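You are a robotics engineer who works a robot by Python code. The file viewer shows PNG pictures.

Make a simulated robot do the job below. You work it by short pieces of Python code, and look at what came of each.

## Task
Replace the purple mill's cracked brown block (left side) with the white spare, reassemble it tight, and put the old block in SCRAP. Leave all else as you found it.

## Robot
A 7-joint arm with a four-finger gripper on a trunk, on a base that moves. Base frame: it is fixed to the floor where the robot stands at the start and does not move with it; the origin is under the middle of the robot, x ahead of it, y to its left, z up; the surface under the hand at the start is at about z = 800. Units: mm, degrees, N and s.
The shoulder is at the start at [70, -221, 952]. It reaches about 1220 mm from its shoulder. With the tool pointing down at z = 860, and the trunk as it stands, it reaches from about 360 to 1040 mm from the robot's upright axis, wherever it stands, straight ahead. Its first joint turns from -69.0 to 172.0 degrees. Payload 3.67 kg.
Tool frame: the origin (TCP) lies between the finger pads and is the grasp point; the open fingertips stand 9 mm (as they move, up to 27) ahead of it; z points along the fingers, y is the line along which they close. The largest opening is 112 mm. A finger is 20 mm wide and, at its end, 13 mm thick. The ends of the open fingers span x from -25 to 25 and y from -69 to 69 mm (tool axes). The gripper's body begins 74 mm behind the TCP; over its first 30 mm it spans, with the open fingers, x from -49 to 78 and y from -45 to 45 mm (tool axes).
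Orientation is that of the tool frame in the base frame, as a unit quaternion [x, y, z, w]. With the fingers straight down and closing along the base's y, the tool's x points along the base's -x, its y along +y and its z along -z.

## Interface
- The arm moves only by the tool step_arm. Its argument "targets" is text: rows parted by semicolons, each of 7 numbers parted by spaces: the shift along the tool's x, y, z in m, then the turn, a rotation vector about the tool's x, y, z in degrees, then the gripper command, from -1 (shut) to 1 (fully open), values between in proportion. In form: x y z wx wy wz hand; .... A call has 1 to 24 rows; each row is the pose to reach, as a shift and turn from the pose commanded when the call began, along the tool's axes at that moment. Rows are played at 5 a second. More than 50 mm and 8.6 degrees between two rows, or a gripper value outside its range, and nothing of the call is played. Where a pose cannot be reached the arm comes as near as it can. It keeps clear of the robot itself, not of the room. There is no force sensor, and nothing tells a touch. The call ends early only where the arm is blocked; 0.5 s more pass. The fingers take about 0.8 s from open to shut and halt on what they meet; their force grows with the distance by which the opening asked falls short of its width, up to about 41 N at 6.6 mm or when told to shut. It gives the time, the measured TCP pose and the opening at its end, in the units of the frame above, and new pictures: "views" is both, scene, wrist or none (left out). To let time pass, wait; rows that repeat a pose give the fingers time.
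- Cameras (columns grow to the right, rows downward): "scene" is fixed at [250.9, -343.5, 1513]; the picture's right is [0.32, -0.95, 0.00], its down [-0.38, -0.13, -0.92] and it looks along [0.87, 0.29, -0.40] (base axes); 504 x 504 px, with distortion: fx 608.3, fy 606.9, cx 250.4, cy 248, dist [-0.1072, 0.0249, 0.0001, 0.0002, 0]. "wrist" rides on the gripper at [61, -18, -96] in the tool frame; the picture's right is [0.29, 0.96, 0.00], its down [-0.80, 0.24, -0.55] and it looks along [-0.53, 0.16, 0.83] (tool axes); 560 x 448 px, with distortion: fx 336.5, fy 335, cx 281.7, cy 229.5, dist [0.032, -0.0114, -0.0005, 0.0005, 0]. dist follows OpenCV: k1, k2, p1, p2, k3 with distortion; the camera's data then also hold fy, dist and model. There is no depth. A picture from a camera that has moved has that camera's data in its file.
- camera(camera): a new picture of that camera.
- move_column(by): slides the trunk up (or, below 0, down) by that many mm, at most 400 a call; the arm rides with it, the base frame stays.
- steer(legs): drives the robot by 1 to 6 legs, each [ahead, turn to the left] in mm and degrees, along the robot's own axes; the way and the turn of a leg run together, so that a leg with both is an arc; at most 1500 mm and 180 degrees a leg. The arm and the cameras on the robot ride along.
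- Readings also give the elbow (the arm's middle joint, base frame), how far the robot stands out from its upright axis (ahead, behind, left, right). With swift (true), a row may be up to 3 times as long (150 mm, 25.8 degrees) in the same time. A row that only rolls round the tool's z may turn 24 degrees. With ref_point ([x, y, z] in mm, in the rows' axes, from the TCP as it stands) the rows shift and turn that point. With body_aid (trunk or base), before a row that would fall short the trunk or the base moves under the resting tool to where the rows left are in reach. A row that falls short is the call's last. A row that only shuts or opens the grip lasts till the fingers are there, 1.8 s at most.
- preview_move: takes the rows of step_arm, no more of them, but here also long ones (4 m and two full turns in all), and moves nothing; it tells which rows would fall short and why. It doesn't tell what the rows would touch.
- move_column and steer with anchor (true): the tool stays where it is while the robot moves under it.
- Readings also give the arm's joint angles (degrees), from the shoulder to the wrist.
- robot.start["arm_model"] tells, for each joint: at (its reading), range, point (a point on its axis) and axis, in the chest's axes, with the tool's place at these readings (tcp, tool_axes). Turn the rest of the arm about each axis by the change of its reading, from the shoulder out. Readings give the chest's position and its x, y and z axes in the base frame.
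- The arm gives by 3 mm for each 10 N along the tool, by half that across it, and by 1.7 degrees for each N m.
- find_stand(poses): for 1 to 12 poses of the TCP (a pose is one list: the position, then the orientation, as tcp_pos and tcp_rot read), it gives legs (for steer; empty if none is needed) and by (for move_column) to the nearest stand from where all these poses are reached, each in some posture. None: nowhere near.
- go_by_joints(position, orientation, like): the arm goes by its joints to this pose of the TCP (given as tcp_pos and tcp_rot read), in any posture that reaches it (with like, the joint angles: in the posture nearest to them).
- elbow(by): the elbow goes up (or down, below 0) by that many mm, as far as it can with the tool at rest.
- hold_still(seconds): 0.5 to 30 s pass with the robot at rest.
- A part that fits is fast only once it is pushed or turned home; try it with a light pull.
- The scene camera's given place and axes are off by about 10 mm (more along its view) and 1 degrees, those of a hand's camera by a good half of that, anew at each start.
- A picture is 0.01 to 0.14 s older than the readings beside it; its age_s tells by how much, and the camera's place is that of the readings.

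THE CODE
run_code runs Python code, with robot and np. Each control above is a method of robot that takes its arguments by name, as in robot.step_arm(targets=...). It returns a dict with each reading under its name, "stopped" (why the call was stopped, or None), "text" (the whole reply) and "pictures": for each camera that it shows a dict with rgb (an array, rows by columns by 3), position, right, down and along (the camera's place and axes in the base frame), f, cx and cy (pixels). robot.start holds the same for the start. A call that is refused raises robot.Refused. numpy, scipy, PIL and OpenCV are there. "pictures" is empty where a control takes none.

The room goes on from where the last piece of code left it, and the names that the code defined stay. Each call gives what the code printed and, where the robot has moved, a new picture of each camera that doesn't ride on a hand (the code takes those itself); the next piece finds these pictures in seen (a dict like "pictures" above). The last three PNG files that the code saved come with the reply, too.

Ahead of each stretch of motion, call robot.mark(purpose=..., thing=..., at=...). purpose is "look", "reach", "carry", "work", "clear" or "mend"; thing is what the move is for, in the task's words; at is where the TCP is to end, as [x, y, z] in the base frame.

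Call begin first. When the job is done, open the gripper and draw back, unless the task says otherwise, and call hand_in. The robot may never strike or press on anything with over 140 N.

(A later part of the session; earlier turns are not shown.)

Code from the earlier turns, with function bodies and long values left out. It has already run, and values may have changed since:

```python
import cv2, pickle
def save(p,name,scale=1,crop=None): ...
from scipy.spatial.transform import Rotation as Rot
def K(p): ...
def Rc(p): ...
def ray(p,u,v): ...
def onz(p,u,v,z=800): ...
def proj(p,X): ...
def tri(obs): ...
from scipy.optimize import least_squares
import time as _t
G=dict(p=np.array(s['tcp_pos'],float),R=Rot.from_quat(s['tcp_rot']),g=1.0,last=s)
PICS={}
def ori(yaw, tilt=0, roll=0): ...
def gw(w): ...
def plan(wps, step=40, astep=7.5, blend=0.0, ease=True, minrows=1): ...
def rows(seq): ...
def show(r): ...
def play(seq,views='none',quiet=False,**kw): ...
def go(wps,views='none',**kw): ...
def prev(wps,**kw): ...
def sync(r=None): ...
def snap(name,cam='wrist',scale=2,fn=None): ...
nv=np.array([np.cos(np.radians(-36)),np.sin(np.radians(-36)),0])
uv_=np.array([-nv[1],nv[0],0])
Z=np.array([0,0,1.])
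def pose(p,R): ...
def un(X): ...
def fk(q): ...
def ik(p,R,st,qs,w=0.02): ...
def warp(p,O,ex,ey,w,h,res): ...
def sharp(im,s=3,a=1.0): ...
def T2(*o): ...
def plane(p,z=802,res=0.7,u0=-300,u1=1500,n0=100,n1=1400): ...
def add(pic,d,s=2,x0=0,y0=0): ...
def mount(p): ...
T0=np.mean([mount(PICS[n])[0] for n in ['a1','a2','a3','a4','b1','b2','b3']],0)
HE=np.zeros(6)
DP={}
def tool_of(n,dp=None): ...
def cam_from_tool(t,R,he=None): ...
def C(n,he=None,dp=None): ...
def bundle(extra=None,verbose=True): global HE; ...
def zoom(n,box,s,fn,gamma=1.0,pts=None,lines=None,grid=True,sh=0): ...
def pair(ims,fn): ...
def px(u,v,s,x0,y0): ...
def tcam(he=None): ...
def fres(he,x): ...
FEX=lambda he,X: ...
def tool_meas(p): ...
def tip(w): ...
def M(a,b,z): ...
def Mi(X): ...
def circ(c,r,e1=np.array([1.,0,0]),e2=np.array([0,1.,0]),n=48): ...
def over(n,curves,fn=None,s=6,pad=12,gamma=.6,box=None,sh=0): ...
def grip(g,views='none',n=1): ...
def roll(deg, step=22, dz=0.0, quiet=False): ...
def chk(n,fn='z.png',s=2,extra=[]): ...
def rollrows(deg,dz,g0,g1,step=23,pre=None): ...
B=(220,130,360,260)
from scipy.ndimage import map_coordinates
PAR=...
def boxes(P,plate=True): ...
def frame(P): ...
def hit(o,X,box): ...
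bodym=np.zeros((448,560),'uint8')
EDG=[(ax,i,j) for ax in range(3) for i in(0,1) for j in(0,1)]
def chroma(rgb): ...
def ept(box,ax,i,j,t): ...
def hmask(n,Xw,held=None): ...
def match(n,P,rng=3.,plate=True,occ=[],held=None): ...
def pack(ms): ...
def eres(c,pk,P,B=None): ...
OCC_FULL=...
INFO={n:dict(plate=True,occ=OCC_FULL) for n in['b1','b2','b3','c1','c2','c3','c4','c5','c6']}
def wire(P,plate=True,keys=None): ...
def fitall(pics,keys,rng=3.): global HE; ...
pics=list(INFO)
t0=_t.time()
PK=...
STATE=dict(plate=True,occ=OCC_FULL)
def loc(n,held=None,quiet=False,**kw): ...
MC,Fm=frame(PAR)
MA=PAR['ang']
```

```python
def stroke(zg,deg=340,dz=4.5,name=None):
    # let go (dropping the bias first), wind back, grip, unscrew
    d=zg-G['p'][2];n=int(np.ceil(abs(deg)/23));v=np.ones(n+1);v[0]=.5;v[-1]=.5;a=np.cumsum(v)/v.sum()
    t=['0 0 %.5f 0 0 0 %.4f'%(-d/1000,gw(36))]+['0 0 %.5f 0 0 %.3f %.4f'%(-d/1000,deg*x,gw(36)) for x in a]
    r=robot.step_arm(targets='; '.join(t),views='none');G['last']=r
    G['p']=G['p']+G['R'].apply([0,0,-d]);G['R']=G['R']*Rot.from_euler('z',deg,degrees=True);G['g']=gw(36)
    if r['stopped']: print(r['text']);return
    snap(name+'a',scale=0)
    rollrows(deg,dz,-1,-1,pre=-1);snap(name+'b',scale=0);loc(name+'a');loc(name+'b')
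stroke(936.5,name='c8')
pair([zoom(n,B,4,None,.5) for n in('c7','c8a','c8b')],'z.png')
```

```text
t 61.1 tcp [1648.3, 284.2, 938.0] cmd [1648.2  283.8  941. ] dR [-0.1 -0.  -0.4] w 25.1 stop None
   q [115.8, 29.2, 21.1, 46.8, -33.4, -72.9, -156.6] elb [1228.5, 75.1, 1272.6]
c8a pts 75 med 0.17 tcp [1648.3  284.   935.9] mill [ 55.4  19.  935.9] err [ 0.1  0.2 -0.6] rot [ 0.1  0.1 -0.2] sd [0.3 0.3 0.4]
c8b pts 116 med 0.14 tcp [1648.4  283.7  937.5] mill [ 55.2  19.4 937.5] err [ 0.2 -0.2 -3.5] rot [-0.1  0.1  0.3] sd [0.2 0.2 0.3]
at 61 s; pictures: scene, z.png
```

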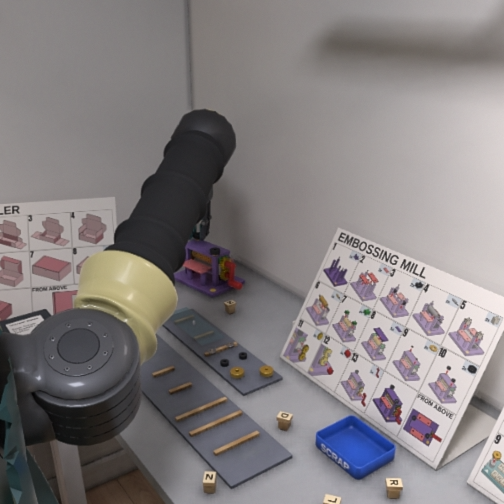

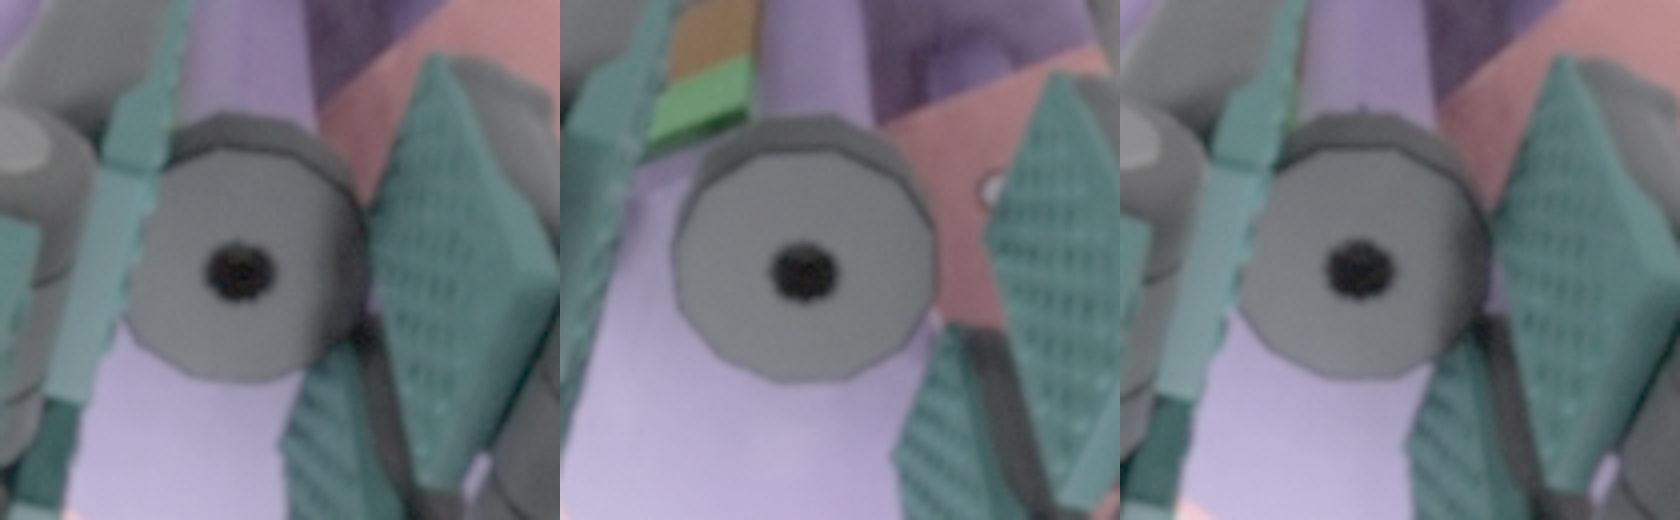

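```python
stroke(938.3,name='c9',dz=5)
pair([zoom(n,B,4,None,.5) for n in('c8b','c9a','c9b')],'z.png')
```

```text
t 69.1 tcp [1647.4, 284.4, 938.8] cmd [1648.2  283.8  943.3] dR [-0.2 -0.2 -0.2] w 23.9 stop None
   q [116.0, 29.2, 21.0, 46.9, -33.3, -73.0, -156.4] elb [1229.1, 83.2, 1275.3]
c9a pts 80 med 0.08 tcp [1647.8  284.7  936.9] mill [ 55.9  18.4 936.9] err [-0.3  0.9 -1.4] rot [-0.2  0.1 -0.2] sd [0.3 0.3 0.4]
c9b pts 119 med 0.13 tcp [1648.6  283.9  938.7] mill [ 55.5  19.4 938.7] err [ 0.4  0.1 -4.6] rot [-0.3  0.2  0.1] sd [0.2 0.2 0.3]
at 69 s; pictures: scene, z.png
```

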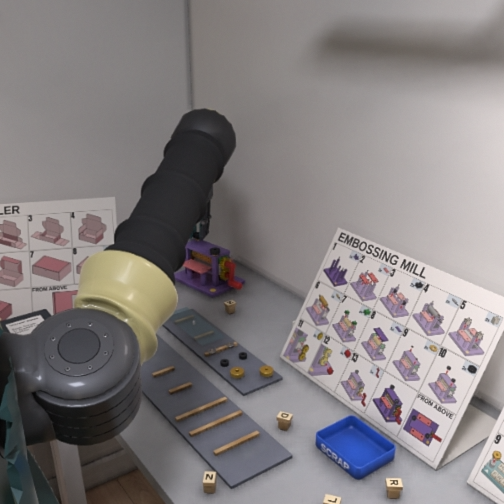

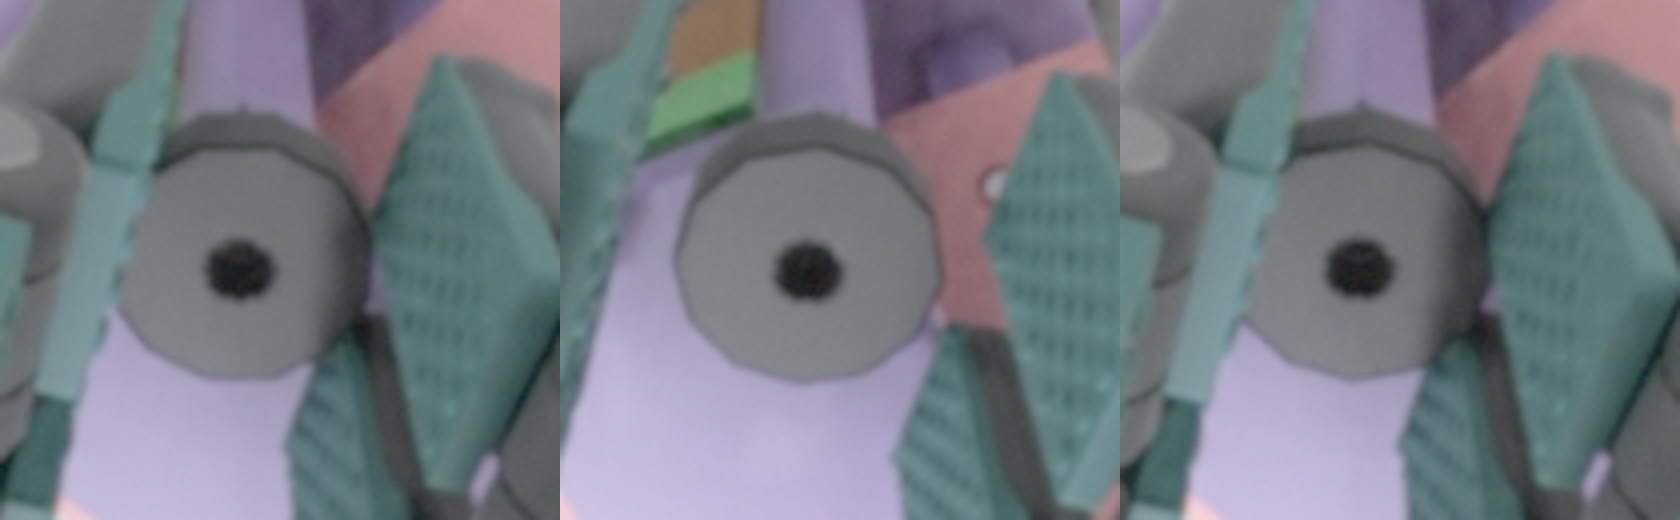

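```python
stroke(939.8,name='c10',dz=5)
pair([zoom(n,B,4,None,.5) for n in('c9b','c10a','c10b')],'z.png')
```

```text
t 77.0 tcp [1647.6, 282.9, 944.7] cmd [1648.2  283.8  944.8] dR [-0.   0.1  0.2] w 26.1 stop None
   q [116.3, 29.2, 20.8, 46.8, -33.0, -73.0, -156.3] elb [1227.4, 76.9, 1278.0]
c10a pts 80 med 0.16 tcp [1647.8  284.9  938.9] mill [ 56.   18.2 938.9] err [-0.4  1.1 -0.9] rot [-0.1  0.  -0.4] sd [0.3 0.3 0.4]
c10b pts 131 med 0.22 tcp [1648.2  283.5  943.7] mill [ 54.9  19.3 943.7] err [ 0.  -0.3 -1.1] rot [ 0.1 -0.1 -0.2] sd [0.2 0.3 0.2]
at 77 s; pictures: scene, z.png
```

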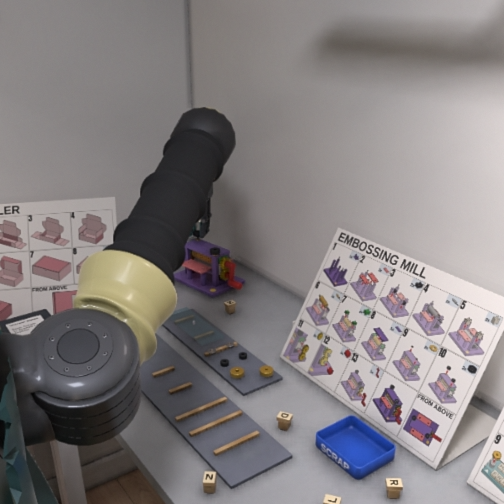

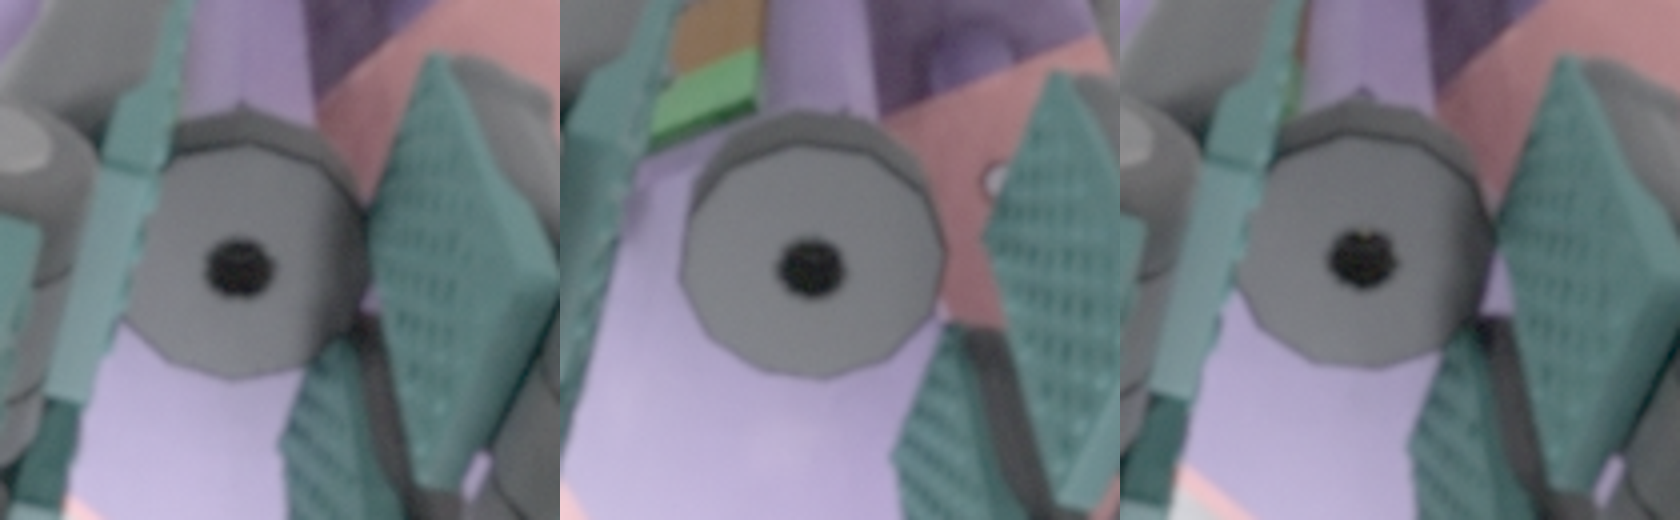

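```python
robot.mark(purpose='carry',thing="the mill's left nut",at=[1230,170,832])
HN=((-16,-16,14),(17,16,30))
go([((1648.2,283.8,965),ori(183)),((1610,268,990),ori(170))],step=25,blend=.6);snap('d1',scale=0);loc('d1',held=HN)
chk('d1','d1.png')
prev([((1450,200,1040),ori(150,10)),((1230,190,1060),ori(128,26))],blend=2)
```

```text
t 78.3 tcp [1610.6, 267.7, 989.5] cmd [1610.  268.  990.] dR [ 0.1 -0.   0.1] w 26.1 stop None
   q [125.6, 30.3, 15.9, 57.9, -32.3, -70.8, -138.9] elb [1203.6, 46.0, 1343.4]
d1 pts 141 med 0.23 tcp [1611.2  267.5  988.8] mill [ 24.4  -7.2 988.8] err [ 1.2 -0.5 -1.2] rot [ 0.2  0.1 -0.3] sd [0.2 0.2 0.2]
12 rows
every row is in reach
at 78 s; pictures: scene, d1.png
```

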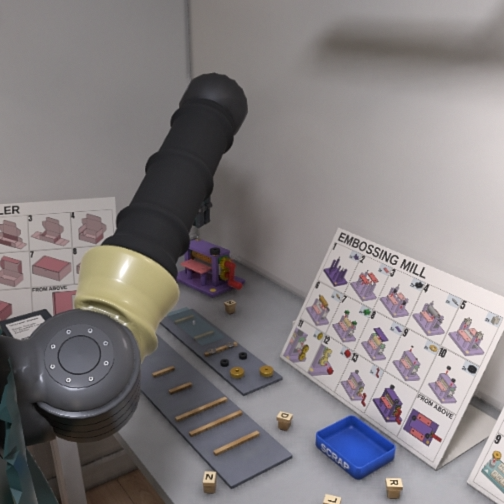

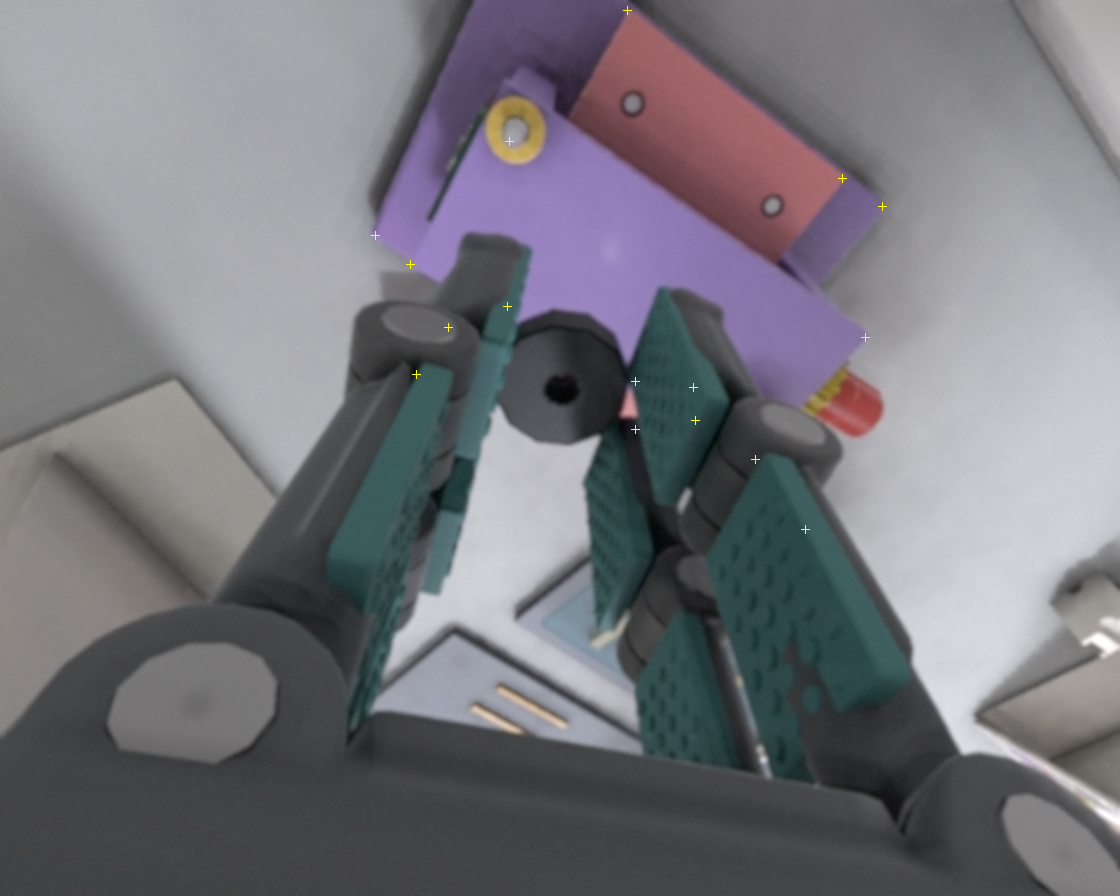

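```python
pair([zoom('d1',(470,260,560,400),6,None,1.0),zoom('a3',(80,0,170,50),8,None,1.0)],'z.png')
pair([zoom('a2',(450,110,530,200),6,None,1.0),zoom('s0',(270,295,330,365),8,None,1.0)],'z2.png')
print(onz(C('d1'),545,308,815),onz(C('a3'),118,8,815),onz(C('a2'),488,155,815),'stand',onz(C('d1'),488,359,801))
```

```text
[1417.   -56.9  815. ] [1443.8  -64.8  815. ] [1429.4  -45.6  815. ] stand [1299.8  -51.2  801. ]
at 78 s; pictures: z.png, z2.png
```

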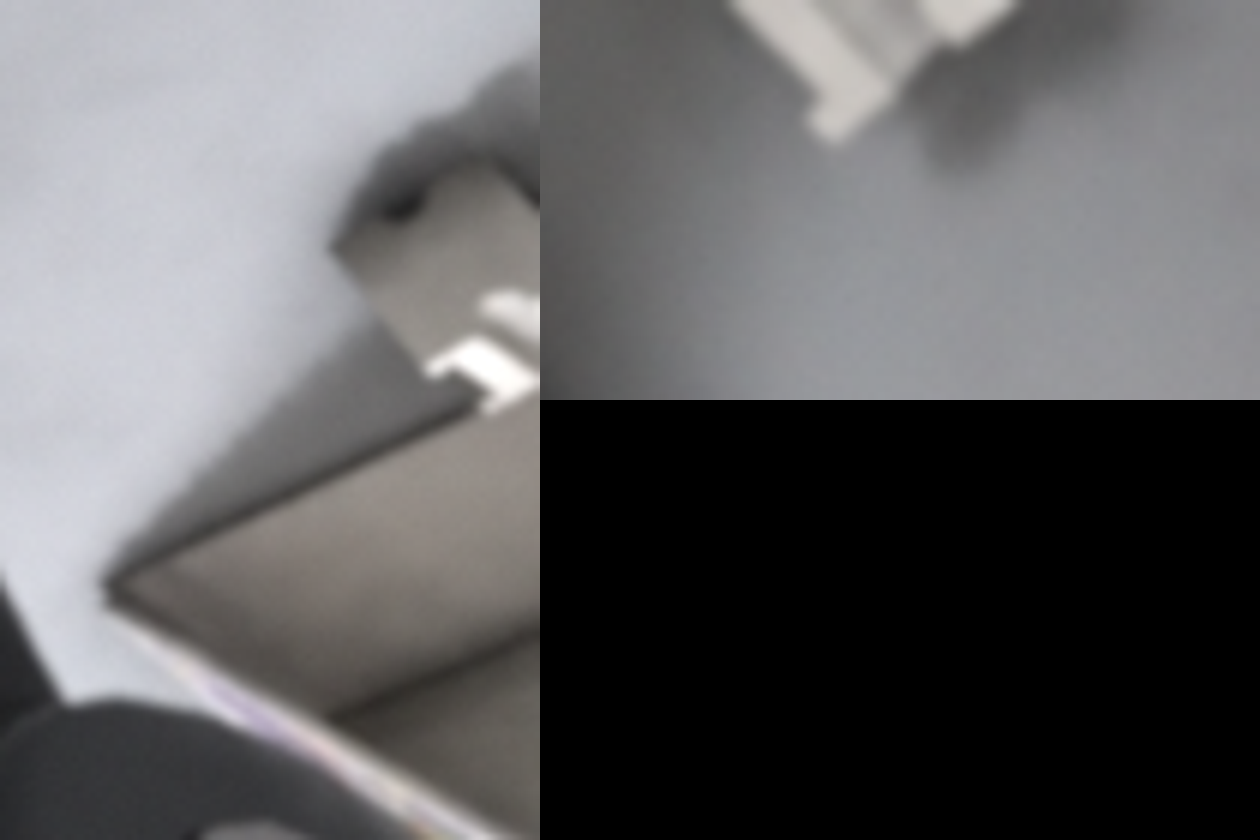

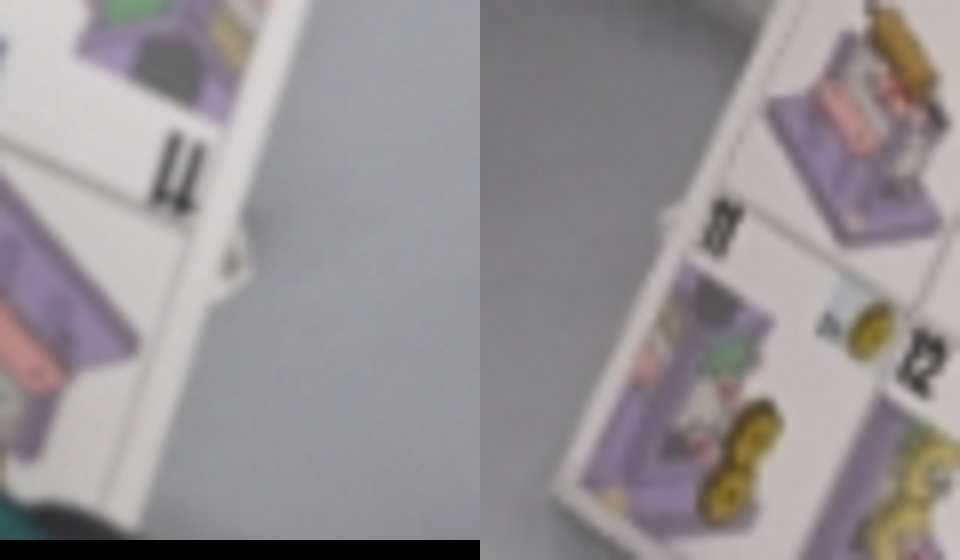

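```python
def UN(u,n,z): return u*uv_+n*nv+z*Z
print(UN(890,880,0))
robot.mark(purpose='carry',thing="the mill's left nut",at=[1235,203,834])
go([((1430,205,990),ori(115)),((1245,203,945),ori(54)),((1235,203,900),ori(45))],blend=1.5,step=42,astep=8.2)
snap('d2')
```

```text
[1235.1  202.8    0. ]
t 82.2 tcp [1234.3, 204.4, 901.2] cmd [1235.  203.  900.] dR [ 0.   0.3 -0. ] w 26.1 stop None
   q [151.4, 6.4, -14.4, 125.1, 2.8, -25.9, -28.2] elb [1003.4, 136.3, 1539.4]
at 82 s; pictures: scene, d2.png
```

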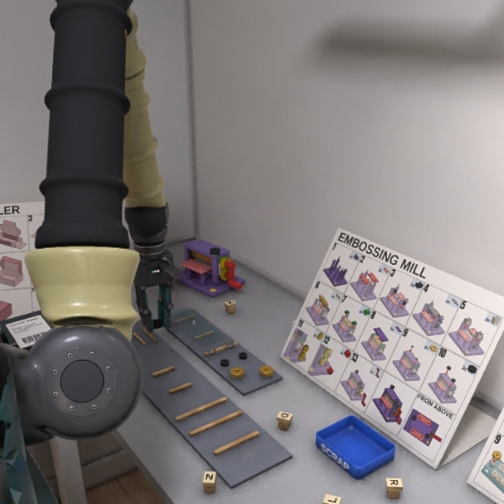

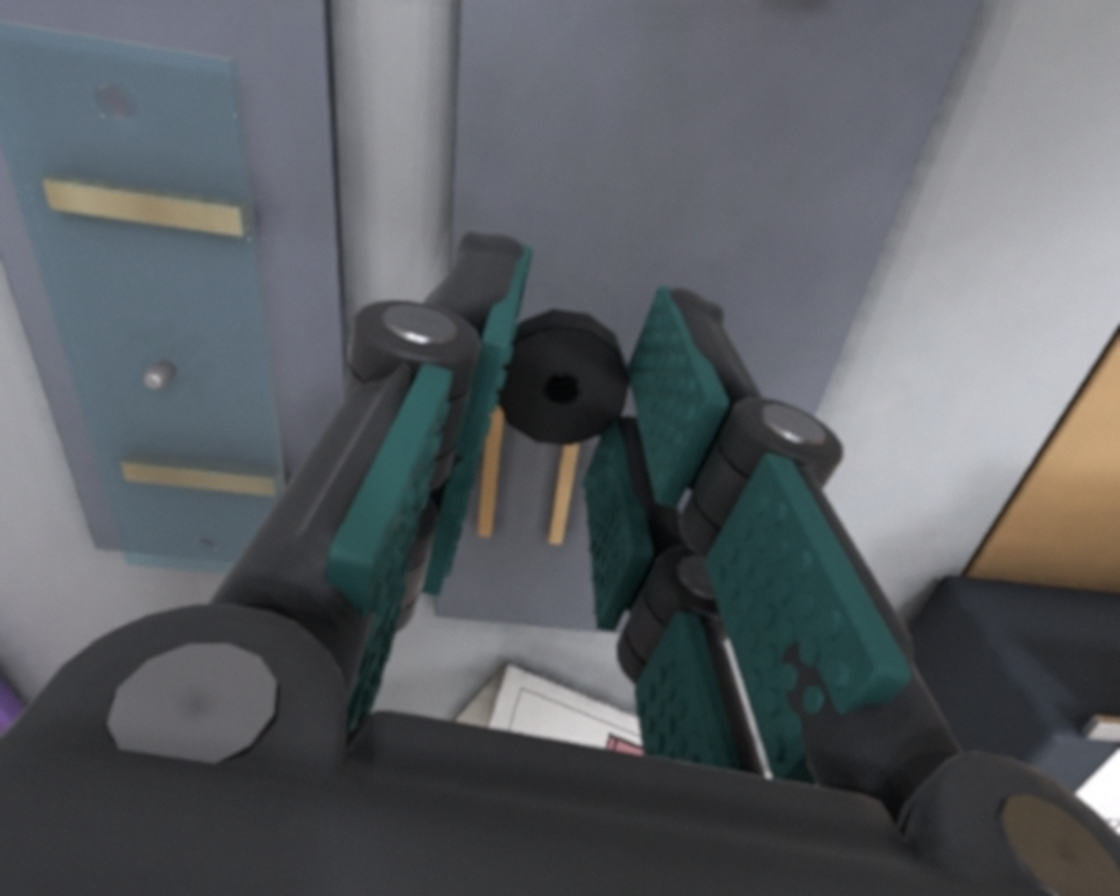

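```python
def T2(*o): return tri([(C(n),(u+.5)/2-.5,(v+.5)/2-.5) for n,u,v in o])
for nm,o in dict(matc=[('d2',435,615),('a3',1012,262),('a4',988,68),('d1',455,632)],railend=[('d2',485,537),('a3',1070,189),('d1',500,688)],matA=[('d2',95,546),('a3',750,280),('a4',762,103),('d1',518,612)],mailer=[('d2',509,665),('a3',1076,287),('a4',1045,96)]).items():
    X,e=T2(*o);print(nm,X,un(X),e)
c=C('d2');print([un(onz(c,u/2,v/2,806)) for u,v in[(497,412),(485,537),(570,448),(555,545),(790,0),(460,0),(985,0)]])
# nut in the tool frame: fit the outline of its top face
tc=tcam()
def nutfit(n,ctr,ax): 
    o,d=ray(tc,*ctr);return [o+d*(z-o[2])/d[2] for z in ax]
print(nutfit('d2',(280.7,193.9),[16,17]),nutfit('c2',(278.8,198.9),[17.3]))
L=[proj(tc,q) for q in[circ((1.2,0,16.3),13.3),circ((1.2,0,25.3),13.3)]]
pair([zoom('d2',(235,140,330,235),7,None,.5,lines=L),zoom('d1',(225,25,295,100),9,None,.8)],'z.png')
print(Mi(onz(C('d1'),257.7,64.8,903)),Mi(onz(C('d1'),256.7,68,912)))
```

```text
matc [1348.6  306.2  804.5] [1040.4  911.1  804.5] [array([ 0.8, -1. ]), array([-0.6, -0.2]), array([-0. ,  1.1]), array([0.2, 0.2])]
railend [1305.8  276.1  810.6] [990.9 894.1 810.6] [array([-0.6, -0.4]), array([ 0.2, -0.1]), array([-0.3,  0.1])]
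matA [1422.9  222.   824. ] [1015.9 1020.7  824. ] [array([12.8, 16.3]), array([15.2,  8.6]), array([14.7,  4.2]), array([ 45.7, -16.6])]
mailer [1341.2  351.2  801.7] [1072.5  878.6  801.7] [array([-0.4, -0.1]), array([ 0.6, -0.3]), array([-0.1,  0.3])]
[array([940. , 893.4, 806. ]), array([995.4, 893.7, 806. ]), array([951.1, 867.1, 806. ]), array([995.9, 866.8, 806. ]), array([817.9, 832.6, 806. ]), array([828.1, 910.7, 806. ]), array([812.2, 786.8, 806. ])]
[array([ 3.2, -0.5, 16. ]), array([ 2.7, -0.4, 17. ])] [array([ 0.2, -0.4, 17.3])]
[ 55.   19.9 903. ] [ 54.9  19.9 912. ]
at 82 s; pictures: z.png
```

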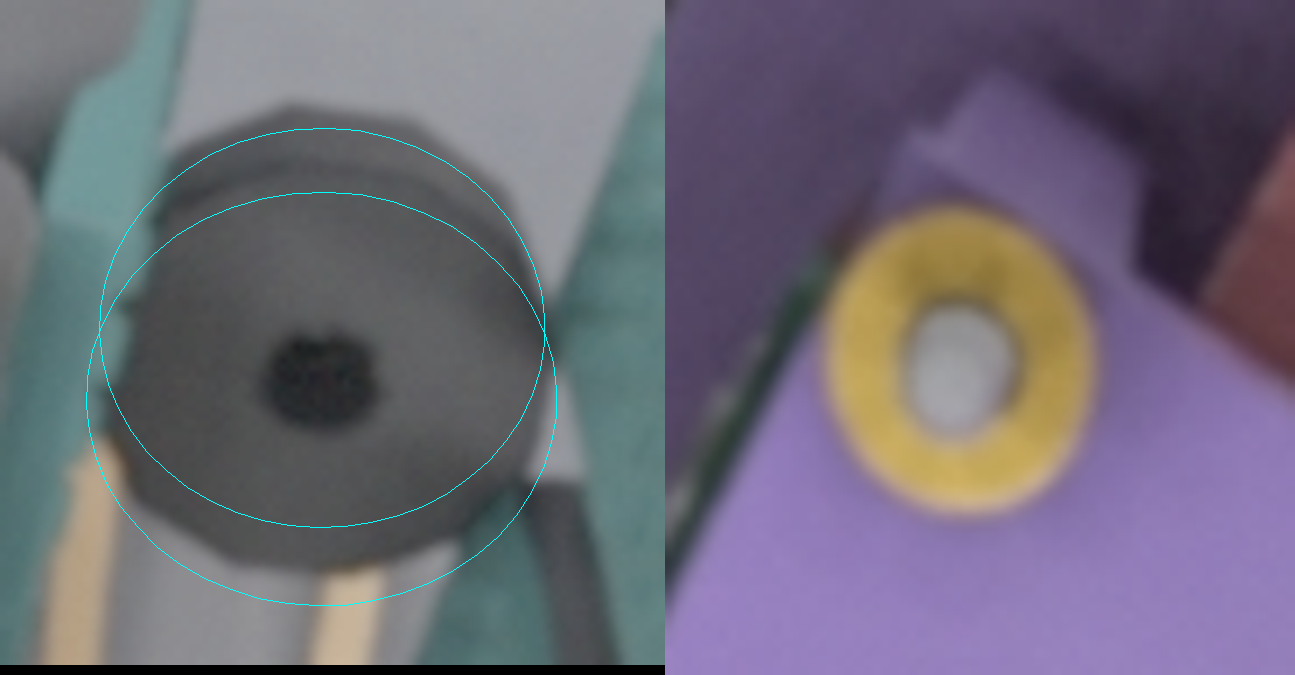

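```python
go([((1235,203,833.5),)],step=25);snap('d3',scale=0)
robot.mark(purpose='clear',thing="the mill's left nut",at=[1235,203,834])
grip(gw(40));snap('d4',scale=0)
print(tool_of('d3')[0],tool_of('d4')[0])
pair([zoom(n,B,4,None,.5) for n in('d2','d3','d4')],'z.png')
```

```text
t 83.4 tcp [1233.9, 204.4, 839.9] cmd [1235.   203.   833.5] dR [ 0.2  0.3 -0.2] w 26.1 stop None
   q [144.7, 8.1, -13.2, 124.8, 2.6, -19.3, -28.0] elb [1050.8, 151.6, 1500.9]
t 84.1 tcp [1233.6, 204.9, 835.5] cmd [1235.   203.   833.5] dR [-0.2  0.2 -0.2] w 40.1 stop None
   q [144.4, 8.7, -13.1, 124.9, 2.6, -18.7, -28.2] elb [1054.5, 146.7, 1500.6]
[1233.6  204.2  839.5] [1234.   204.8  835.4]
at 84 s; pictures: scene, z.png
```

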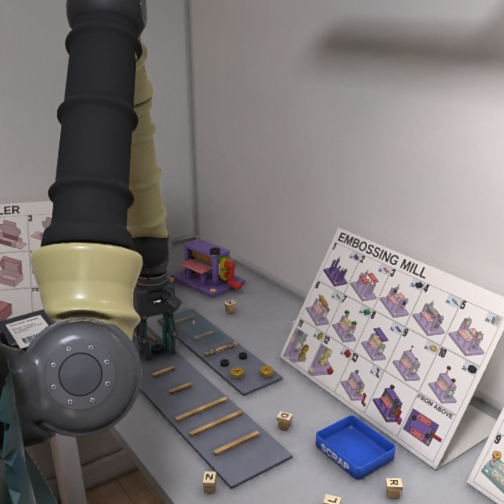

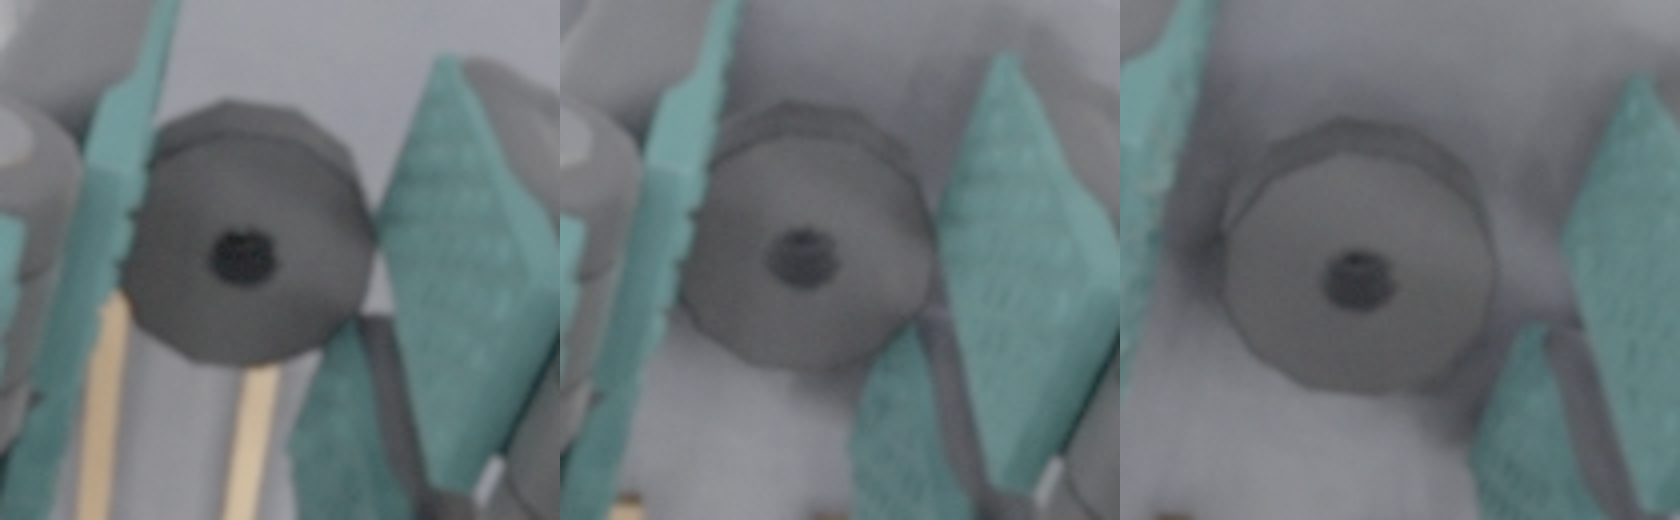

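```python
NUTL_PARK=dict(p=G['p'].copy(),R=G['R'])
nRp=M(-55.2,-19.3,0);nLp=M(55.2,19.3,0);print(nRp,nLp)
robot.mark(purpose='reach',thing="the mill's right nut",at=[float(nRp[0]),float(nRp[1]),934])
go([((1237,203,880),ori(40)),((1330,200,975),ori(-20)),((nRp[0]-8,nRp[1],975),ori(-140)),(nRp+952*Z,ori(-155))],blend=1.0,step=42,astep=8.2)
snap('e1',scale=0);loc('e1')
over('e1',[circ(nRp+916*Z,13.3),circ(nRp+916*Z,3.2)],'z.png',s=4,box=(170,100,400,330))
```

```text
[1565.5  201.2    0. ] [1648.4  283.7    0. ]
t 90.2 tcp [1565.2, 200.2, 952.0] cmd [1565.5  201.2  952. ] dR [ 0.1 -0.1 -0.4] w 40.1 stop None
   q [115.6, -5.2, -55.8, 72.8, 54.4, -71.2, 136.2] elb [1119.5, 317.1, 1309.9]
e1 pts 79 med 0.18 tcp [1565.1  200.9  952.6] mill [-55.6 -19.6 952.6] err [-0.4 -0.2  0.6] rot [0.1 0.1 0.3] sd [0.2 0.3 0.2]
at 90 s; pictures: scene, z.png
```

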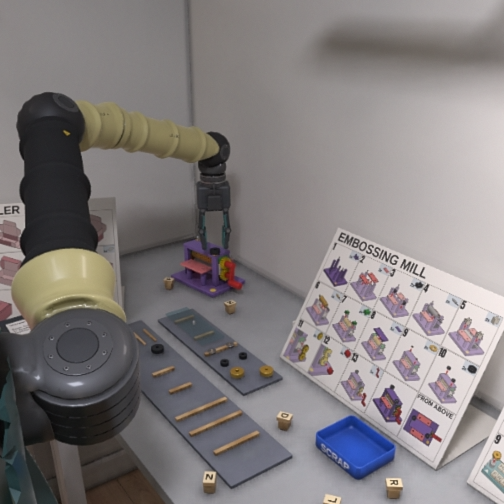

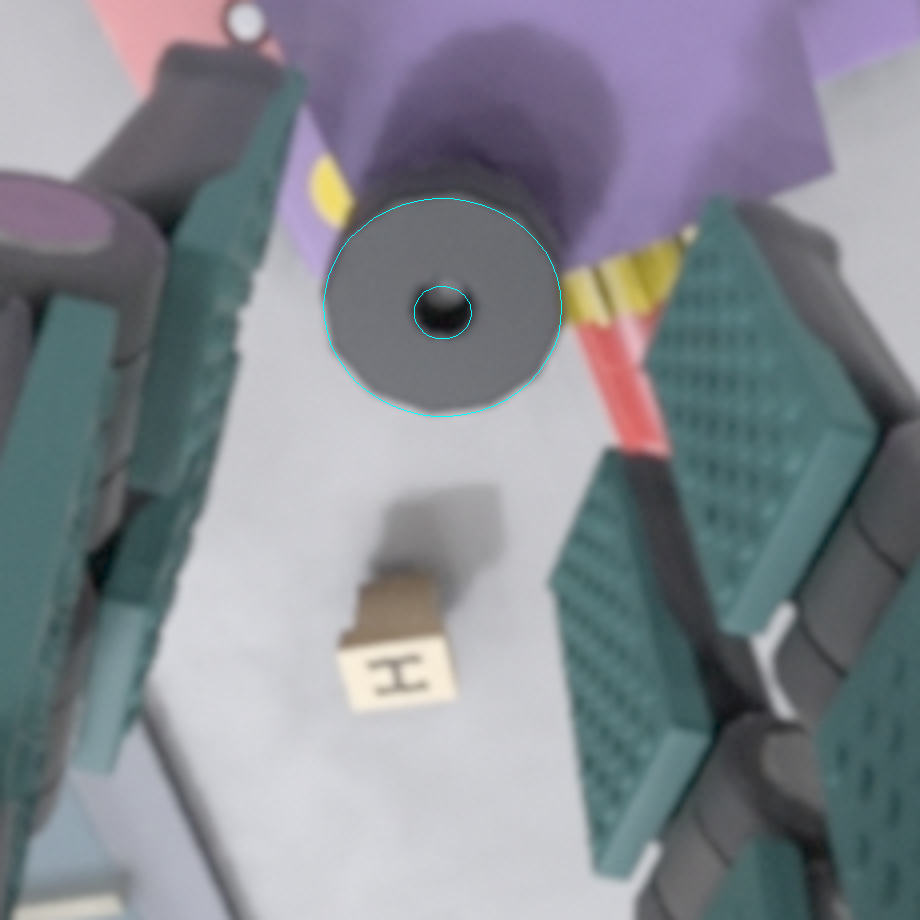

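```python
go([(nRp+np.array([.2,.2,933]),ori(-175),gw(38))],step=20,astep=8)
robot.mark(purpose='work',thing="the mill's right nut",at=[float(nRp[0]),float(nRp[1]),940])
snap('e2a',scale=0);rollrows(370,2.,-1,-1,pre=-1);snap('e2b',scale=0);loc('e2a');loc('e2b')
pair([zoom(n,B,4,None,.5) for n in('e2a','e2b')],'z.png')
```

```text
t 91.2 tcp [1565.7, 201.7, 932.2] cmd [1565.7  201.4  933. ] dR [ 0.  -0.1 -0.2] w 37.8 stop None
   q [113.2, -6.0, -57.5, 73.1, 57.3, -71.1, 155.3] elb [1121.8, 328.8, 1291.9]
t 95.9 tcp [1566.3, 201.4, 934.2] cmd [1565.7  201.4  935. ] dR [-0.2 -0.1 -0.4] w 24.5 stop None
   q [131.8, 34.7, 9.0, 73.1, -34.5, -60.9, -163.0] elb [1186.7, -11.8, 1364.9]
e2a pts 79 med 0.22 tcp [1565.7  201.7  931.8] mill [-54.7 -19.3 931.8] err [ 0.   0.3 -1.2] rot [-0.2  0.1  0. ] sd [0.1 0.2 0.2]
e2b pts 74 med 0.19 tcp [1565.9  201.6  933.5] mill [-54.7 -19.1 933.5] err [ 0.2  0.2 -1.5] rot [-0.4  0.1  0.2] sd [0.1 0.3 0.2]
at 96 s; pictures: scene, z.png
```

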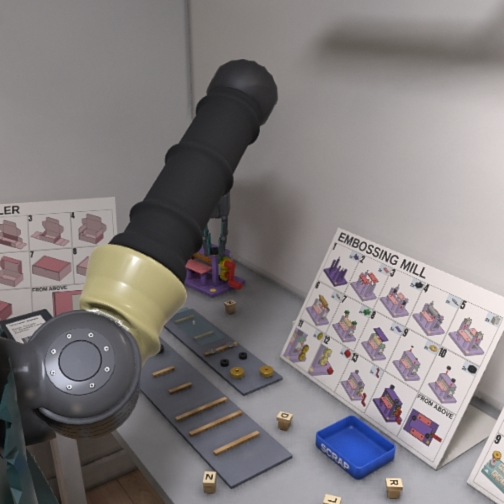

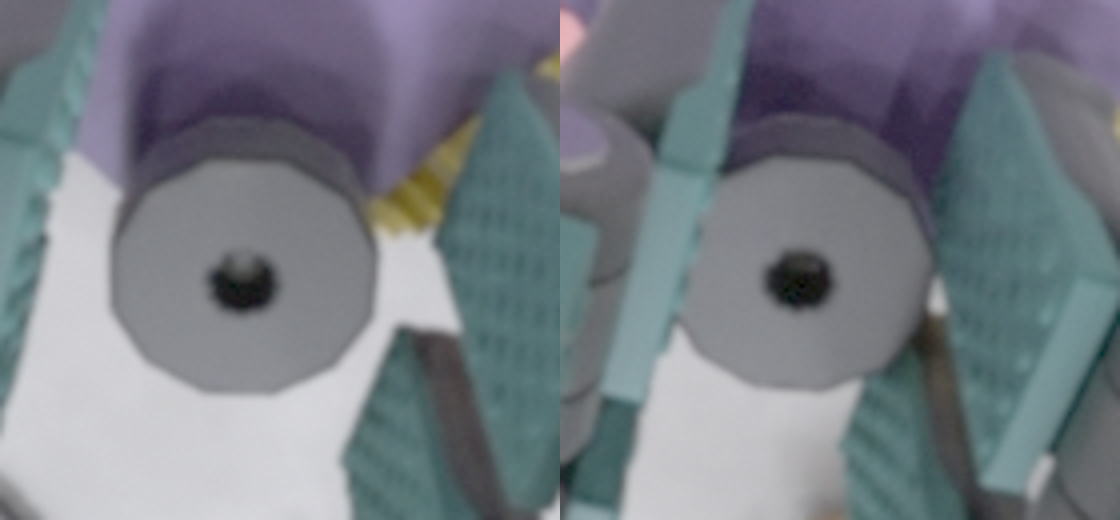

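```python
stroke(935.,deg=370,dz=2.,name='e3')
stroke(936.6,deg=370,dz=2.,name='e4')
stroke(938.2,deg=370,dz=5.,name='e5')
pair([zoom(n,B,4,None,.5) for n in('e4b','e5a','e5b')],'z.png')
```

```text
t 104.8 tcp [1565.9, 201.1, 937.1] cmd [1565.7  201.4  937. ] dR [-0.1 -0.  -0.5] w 26.0 stop None
   q [132.3, 34.4, 8.4, 73.3, -33.9, -60.7, -163.4] elb [1183.8, -9.0, 1365.8]
e3a pts 80 med 0.21 tcp [1565.6  202.1  934.6] mill [-54.3 -19.7 934.6] err [-0.2  0.8 -0.4] rot [ 0.1  0.  -0.4] sd [0.1 0.2 0.2]
e3b pts 74 med 0.23 tcp [1565.1  201.2  936. ] mill [-55.3 -19.7 936. ] err [-0.6 -0.1 -1. ] rot [-0.2 -0.1  0.4] sd [0.1 0.3 0.2]
t 114.1 tcp [1566.4, 201.9, 937.2] cmd [1565.7  201.4  938.6] dR [-0.1 -0.  -0.1] w 24.4 stop None
   q [132.2, 34.4, 8.3, 73.2, -33.8, -60.8, -163.1] elb [1182.7, -14.4, 1366.5]
e4a pts 80 med 0.22 tcp [1566.2  201.9  936.1] mill [-54.3 -19.  936.1] err [ 0.5  0.5 -0.5] rot [-0.2  0.  -0.1] sd [0.1 0.2 0.2]
e4b pts 74 med 0.19 tcp [1565.8  201.5  937.4] mill [-54.8 -19.2 937.4] err [ 0.1  0.2 -1.2] rot [-0.2 -0.1 -0. ] sd [0.1 0.3 0.3]
t 123.3 tcp [1565.0, 201.5, 943.8] cmd [1565.7  201.4  943.2] dR [ 0.1  0.2 -0.2] w 23.7 stop None
   q [132.7, 34.4, 8.3, 73.3, -33.7, -61.0, -163.2] elb [1182.8, -12.2, 1371.4]
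e5a pts 81 med 0.24 tcp [1565.4  201.3  938. ] mill [-55.1 -19.5 938. ] err [-0.3 -0.1 -0.2] rot [ 0.1 -0.1 -0.2] sd [0.1 0.2 0.2]
e5b pts 76 med 0.2 tcp [1565.4  201.   943.4] mill [-55.4 -19.4 943.4] err [-0.3 -0.3  0.2] rot [-0.  -0.3  0. ] sd [0.1 0.3 0.2]
at 123 s; pictures: scene, z.png
```

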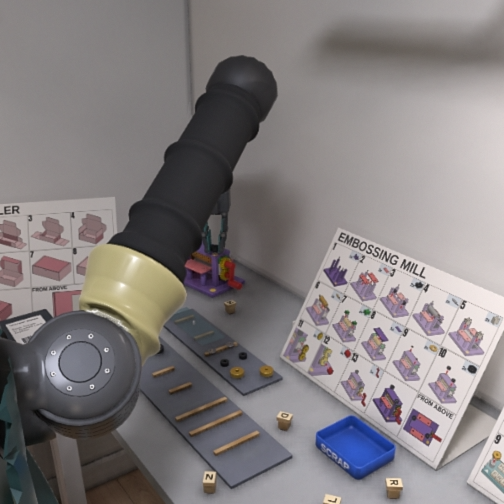

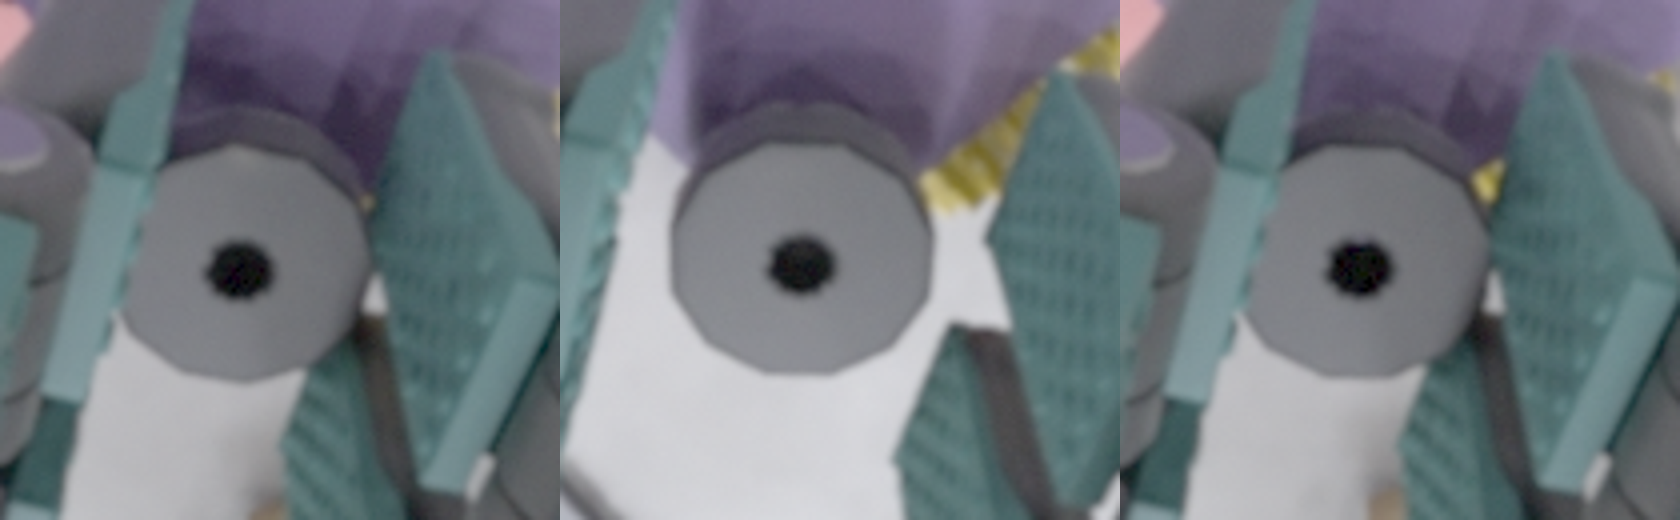

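```python
robot.mark(purpose='carry',thing="the mill's right nut",at=[1185,239,839])
go([((1565.7,201.4,965),ori(193)),((1535,203,990),ori(172))],step=25,blend=.6);snap('f1',scale=0)
STATE['occ']=OCC_FULL[2:]+[((45,9,900),(65,29,914)),((-65,-29,900),(-45,-9,914))]
loc('f1',held=HN);chk('f1','f1.png')
print(nutfit('f1',(279.5,197),[17,18]))
go([((1380,190,985),ori(120)),((1195,235,930),ori(50)),((1185,239,870),ori(45))],blend=1.5,step=42,astep=8.2);snap('f2')
```

```text
t 124.8 tcp [1535.3, 202.4, 990.7] cmd [1535.  203.  990.] dR [-0.  -0.3  0. ] w 23.7 stop None
   q [139.1, 30.3, 1.9, 78.0, -27.3, -60.7, -142.1] elb [1150.4, 4.1, 1418.1]
f1 pts 82 med 0.13 tcp [1534.9  203.6  989.6] mill [-66.3 -47.9 989.6] err [-0.1  0.6 -0.4] rot [-0.1  0.2 -0.1] sd [0.2 0.3 0.4]
[array([ 1.3, -0.5, 17. ]), array([ 0.7, -0.3, 18. ])]
t 128.8 tcp [1183.8, 239.3, 871.9] cmd [1185.  239.  870.] dR [0.1 0.1 0.1] w 23.7 stop None
   q [148.2, -2.7, -12.8, 129.4, 24.2, -21.8, -42.1] elb [976.4, 215.2, 1525.9]
at 129 s; pictures: scene, f1.png, f2.png
```

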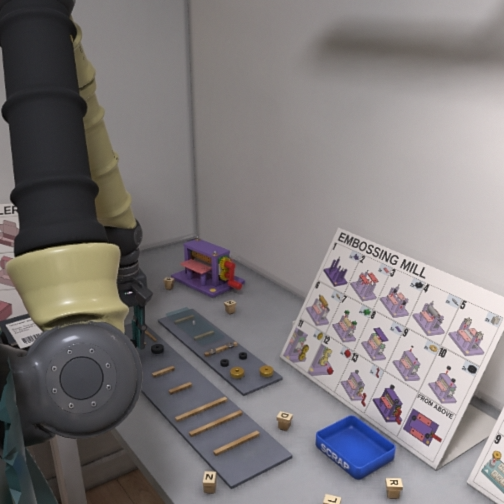

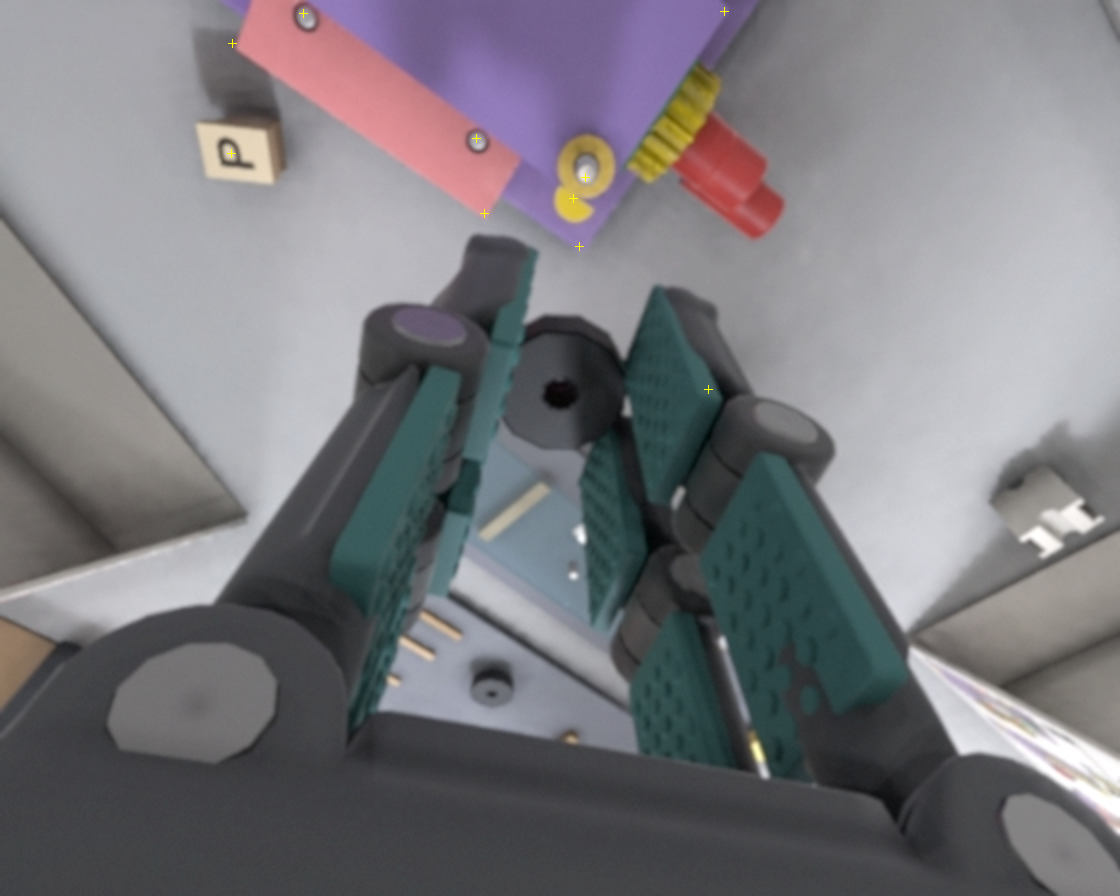

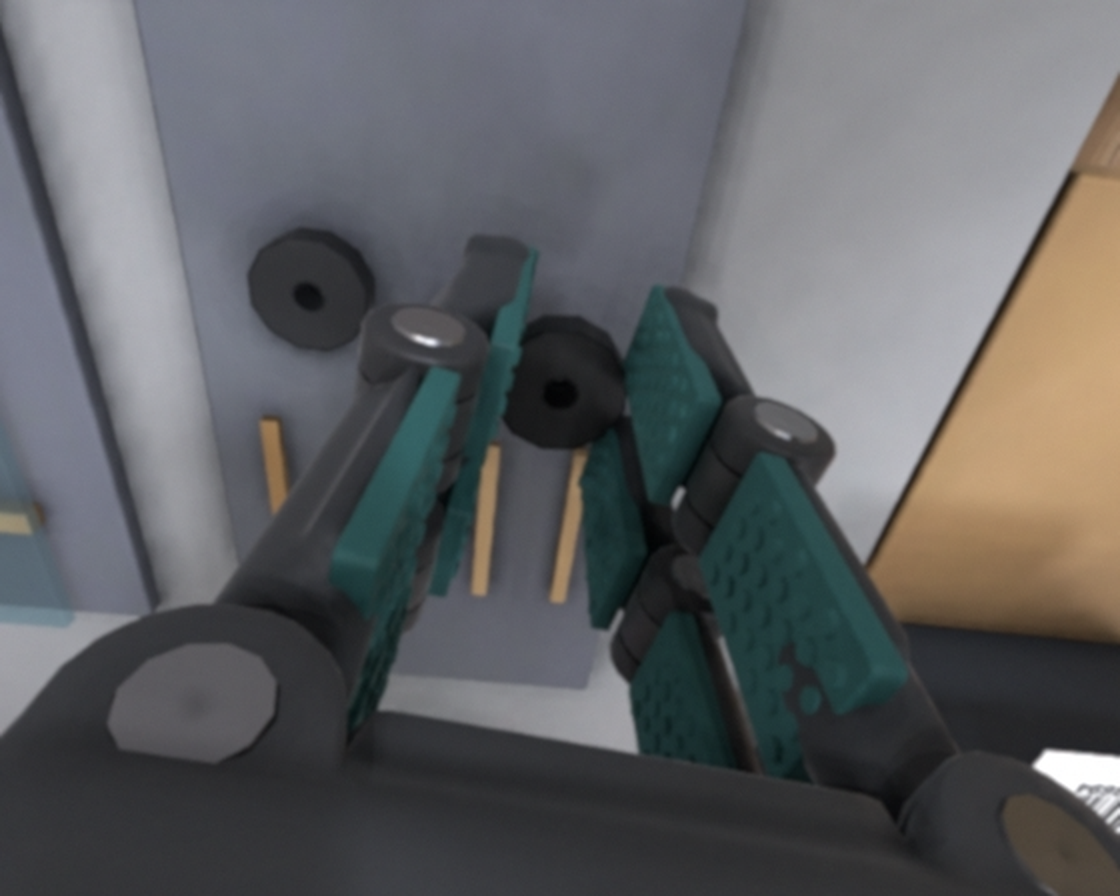

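```python
go([((1185,239,838.5),)],step=20);snap('f3',scale=0)
robot.mark(purpose='clear',thing="the mill's right nut",at=[1185,239,839])
grip(gw(42));snap('f4',scale=0);NUTR_PARK=dict(p=G['p'].copy(),R=G['R'])
print(tool_of('f3')[0],tool_of('f4')[0])
pair([zoom(n,B,4,None,.5) for n in('f2','f3','f4')],'z.png')
print('nutL',T2(('f2',308,296),('f1',492,694),('d4',559,400)))
pair([zoom('f1',(480,215,560,295),9,None,1.0),zoom('f1',(265,20,405,130),6,None,.8)],'z2.png')
```

```text
t 129.9 tcp [1183.7, 241.0, 840.1] cmd [1185.   239.   838.5] dR [0.1 0.1 0.1] w 23.7 stop None
   q [144.8, -1.0, -11.7, 129.2, 24.4, -18.0, -42.3] elb [1006.7, 219.3, 1508.6]
t 130.6 tcp [1184.0, 241.4, 840.0] cmd [1185.   239.   838.5] dR [0.1 0.1 0.1] w 41.8 stop None
   q [144.8, -1.0, -11.6, 129.3, 24.4, -17.9, -42.3] elb [1003.3, 219.9, 1508.2]
[1183.9  240.8  839.8] [1183.3  241.4  839.6]
nutL (array([1232.9,  203.7,  819.8]), [array([-1.2,  1.1]), array([-0. , -0.1]), array([ 1.4, -1.5])])
at 131 s; pictures: scene, z.png, z2.png
```

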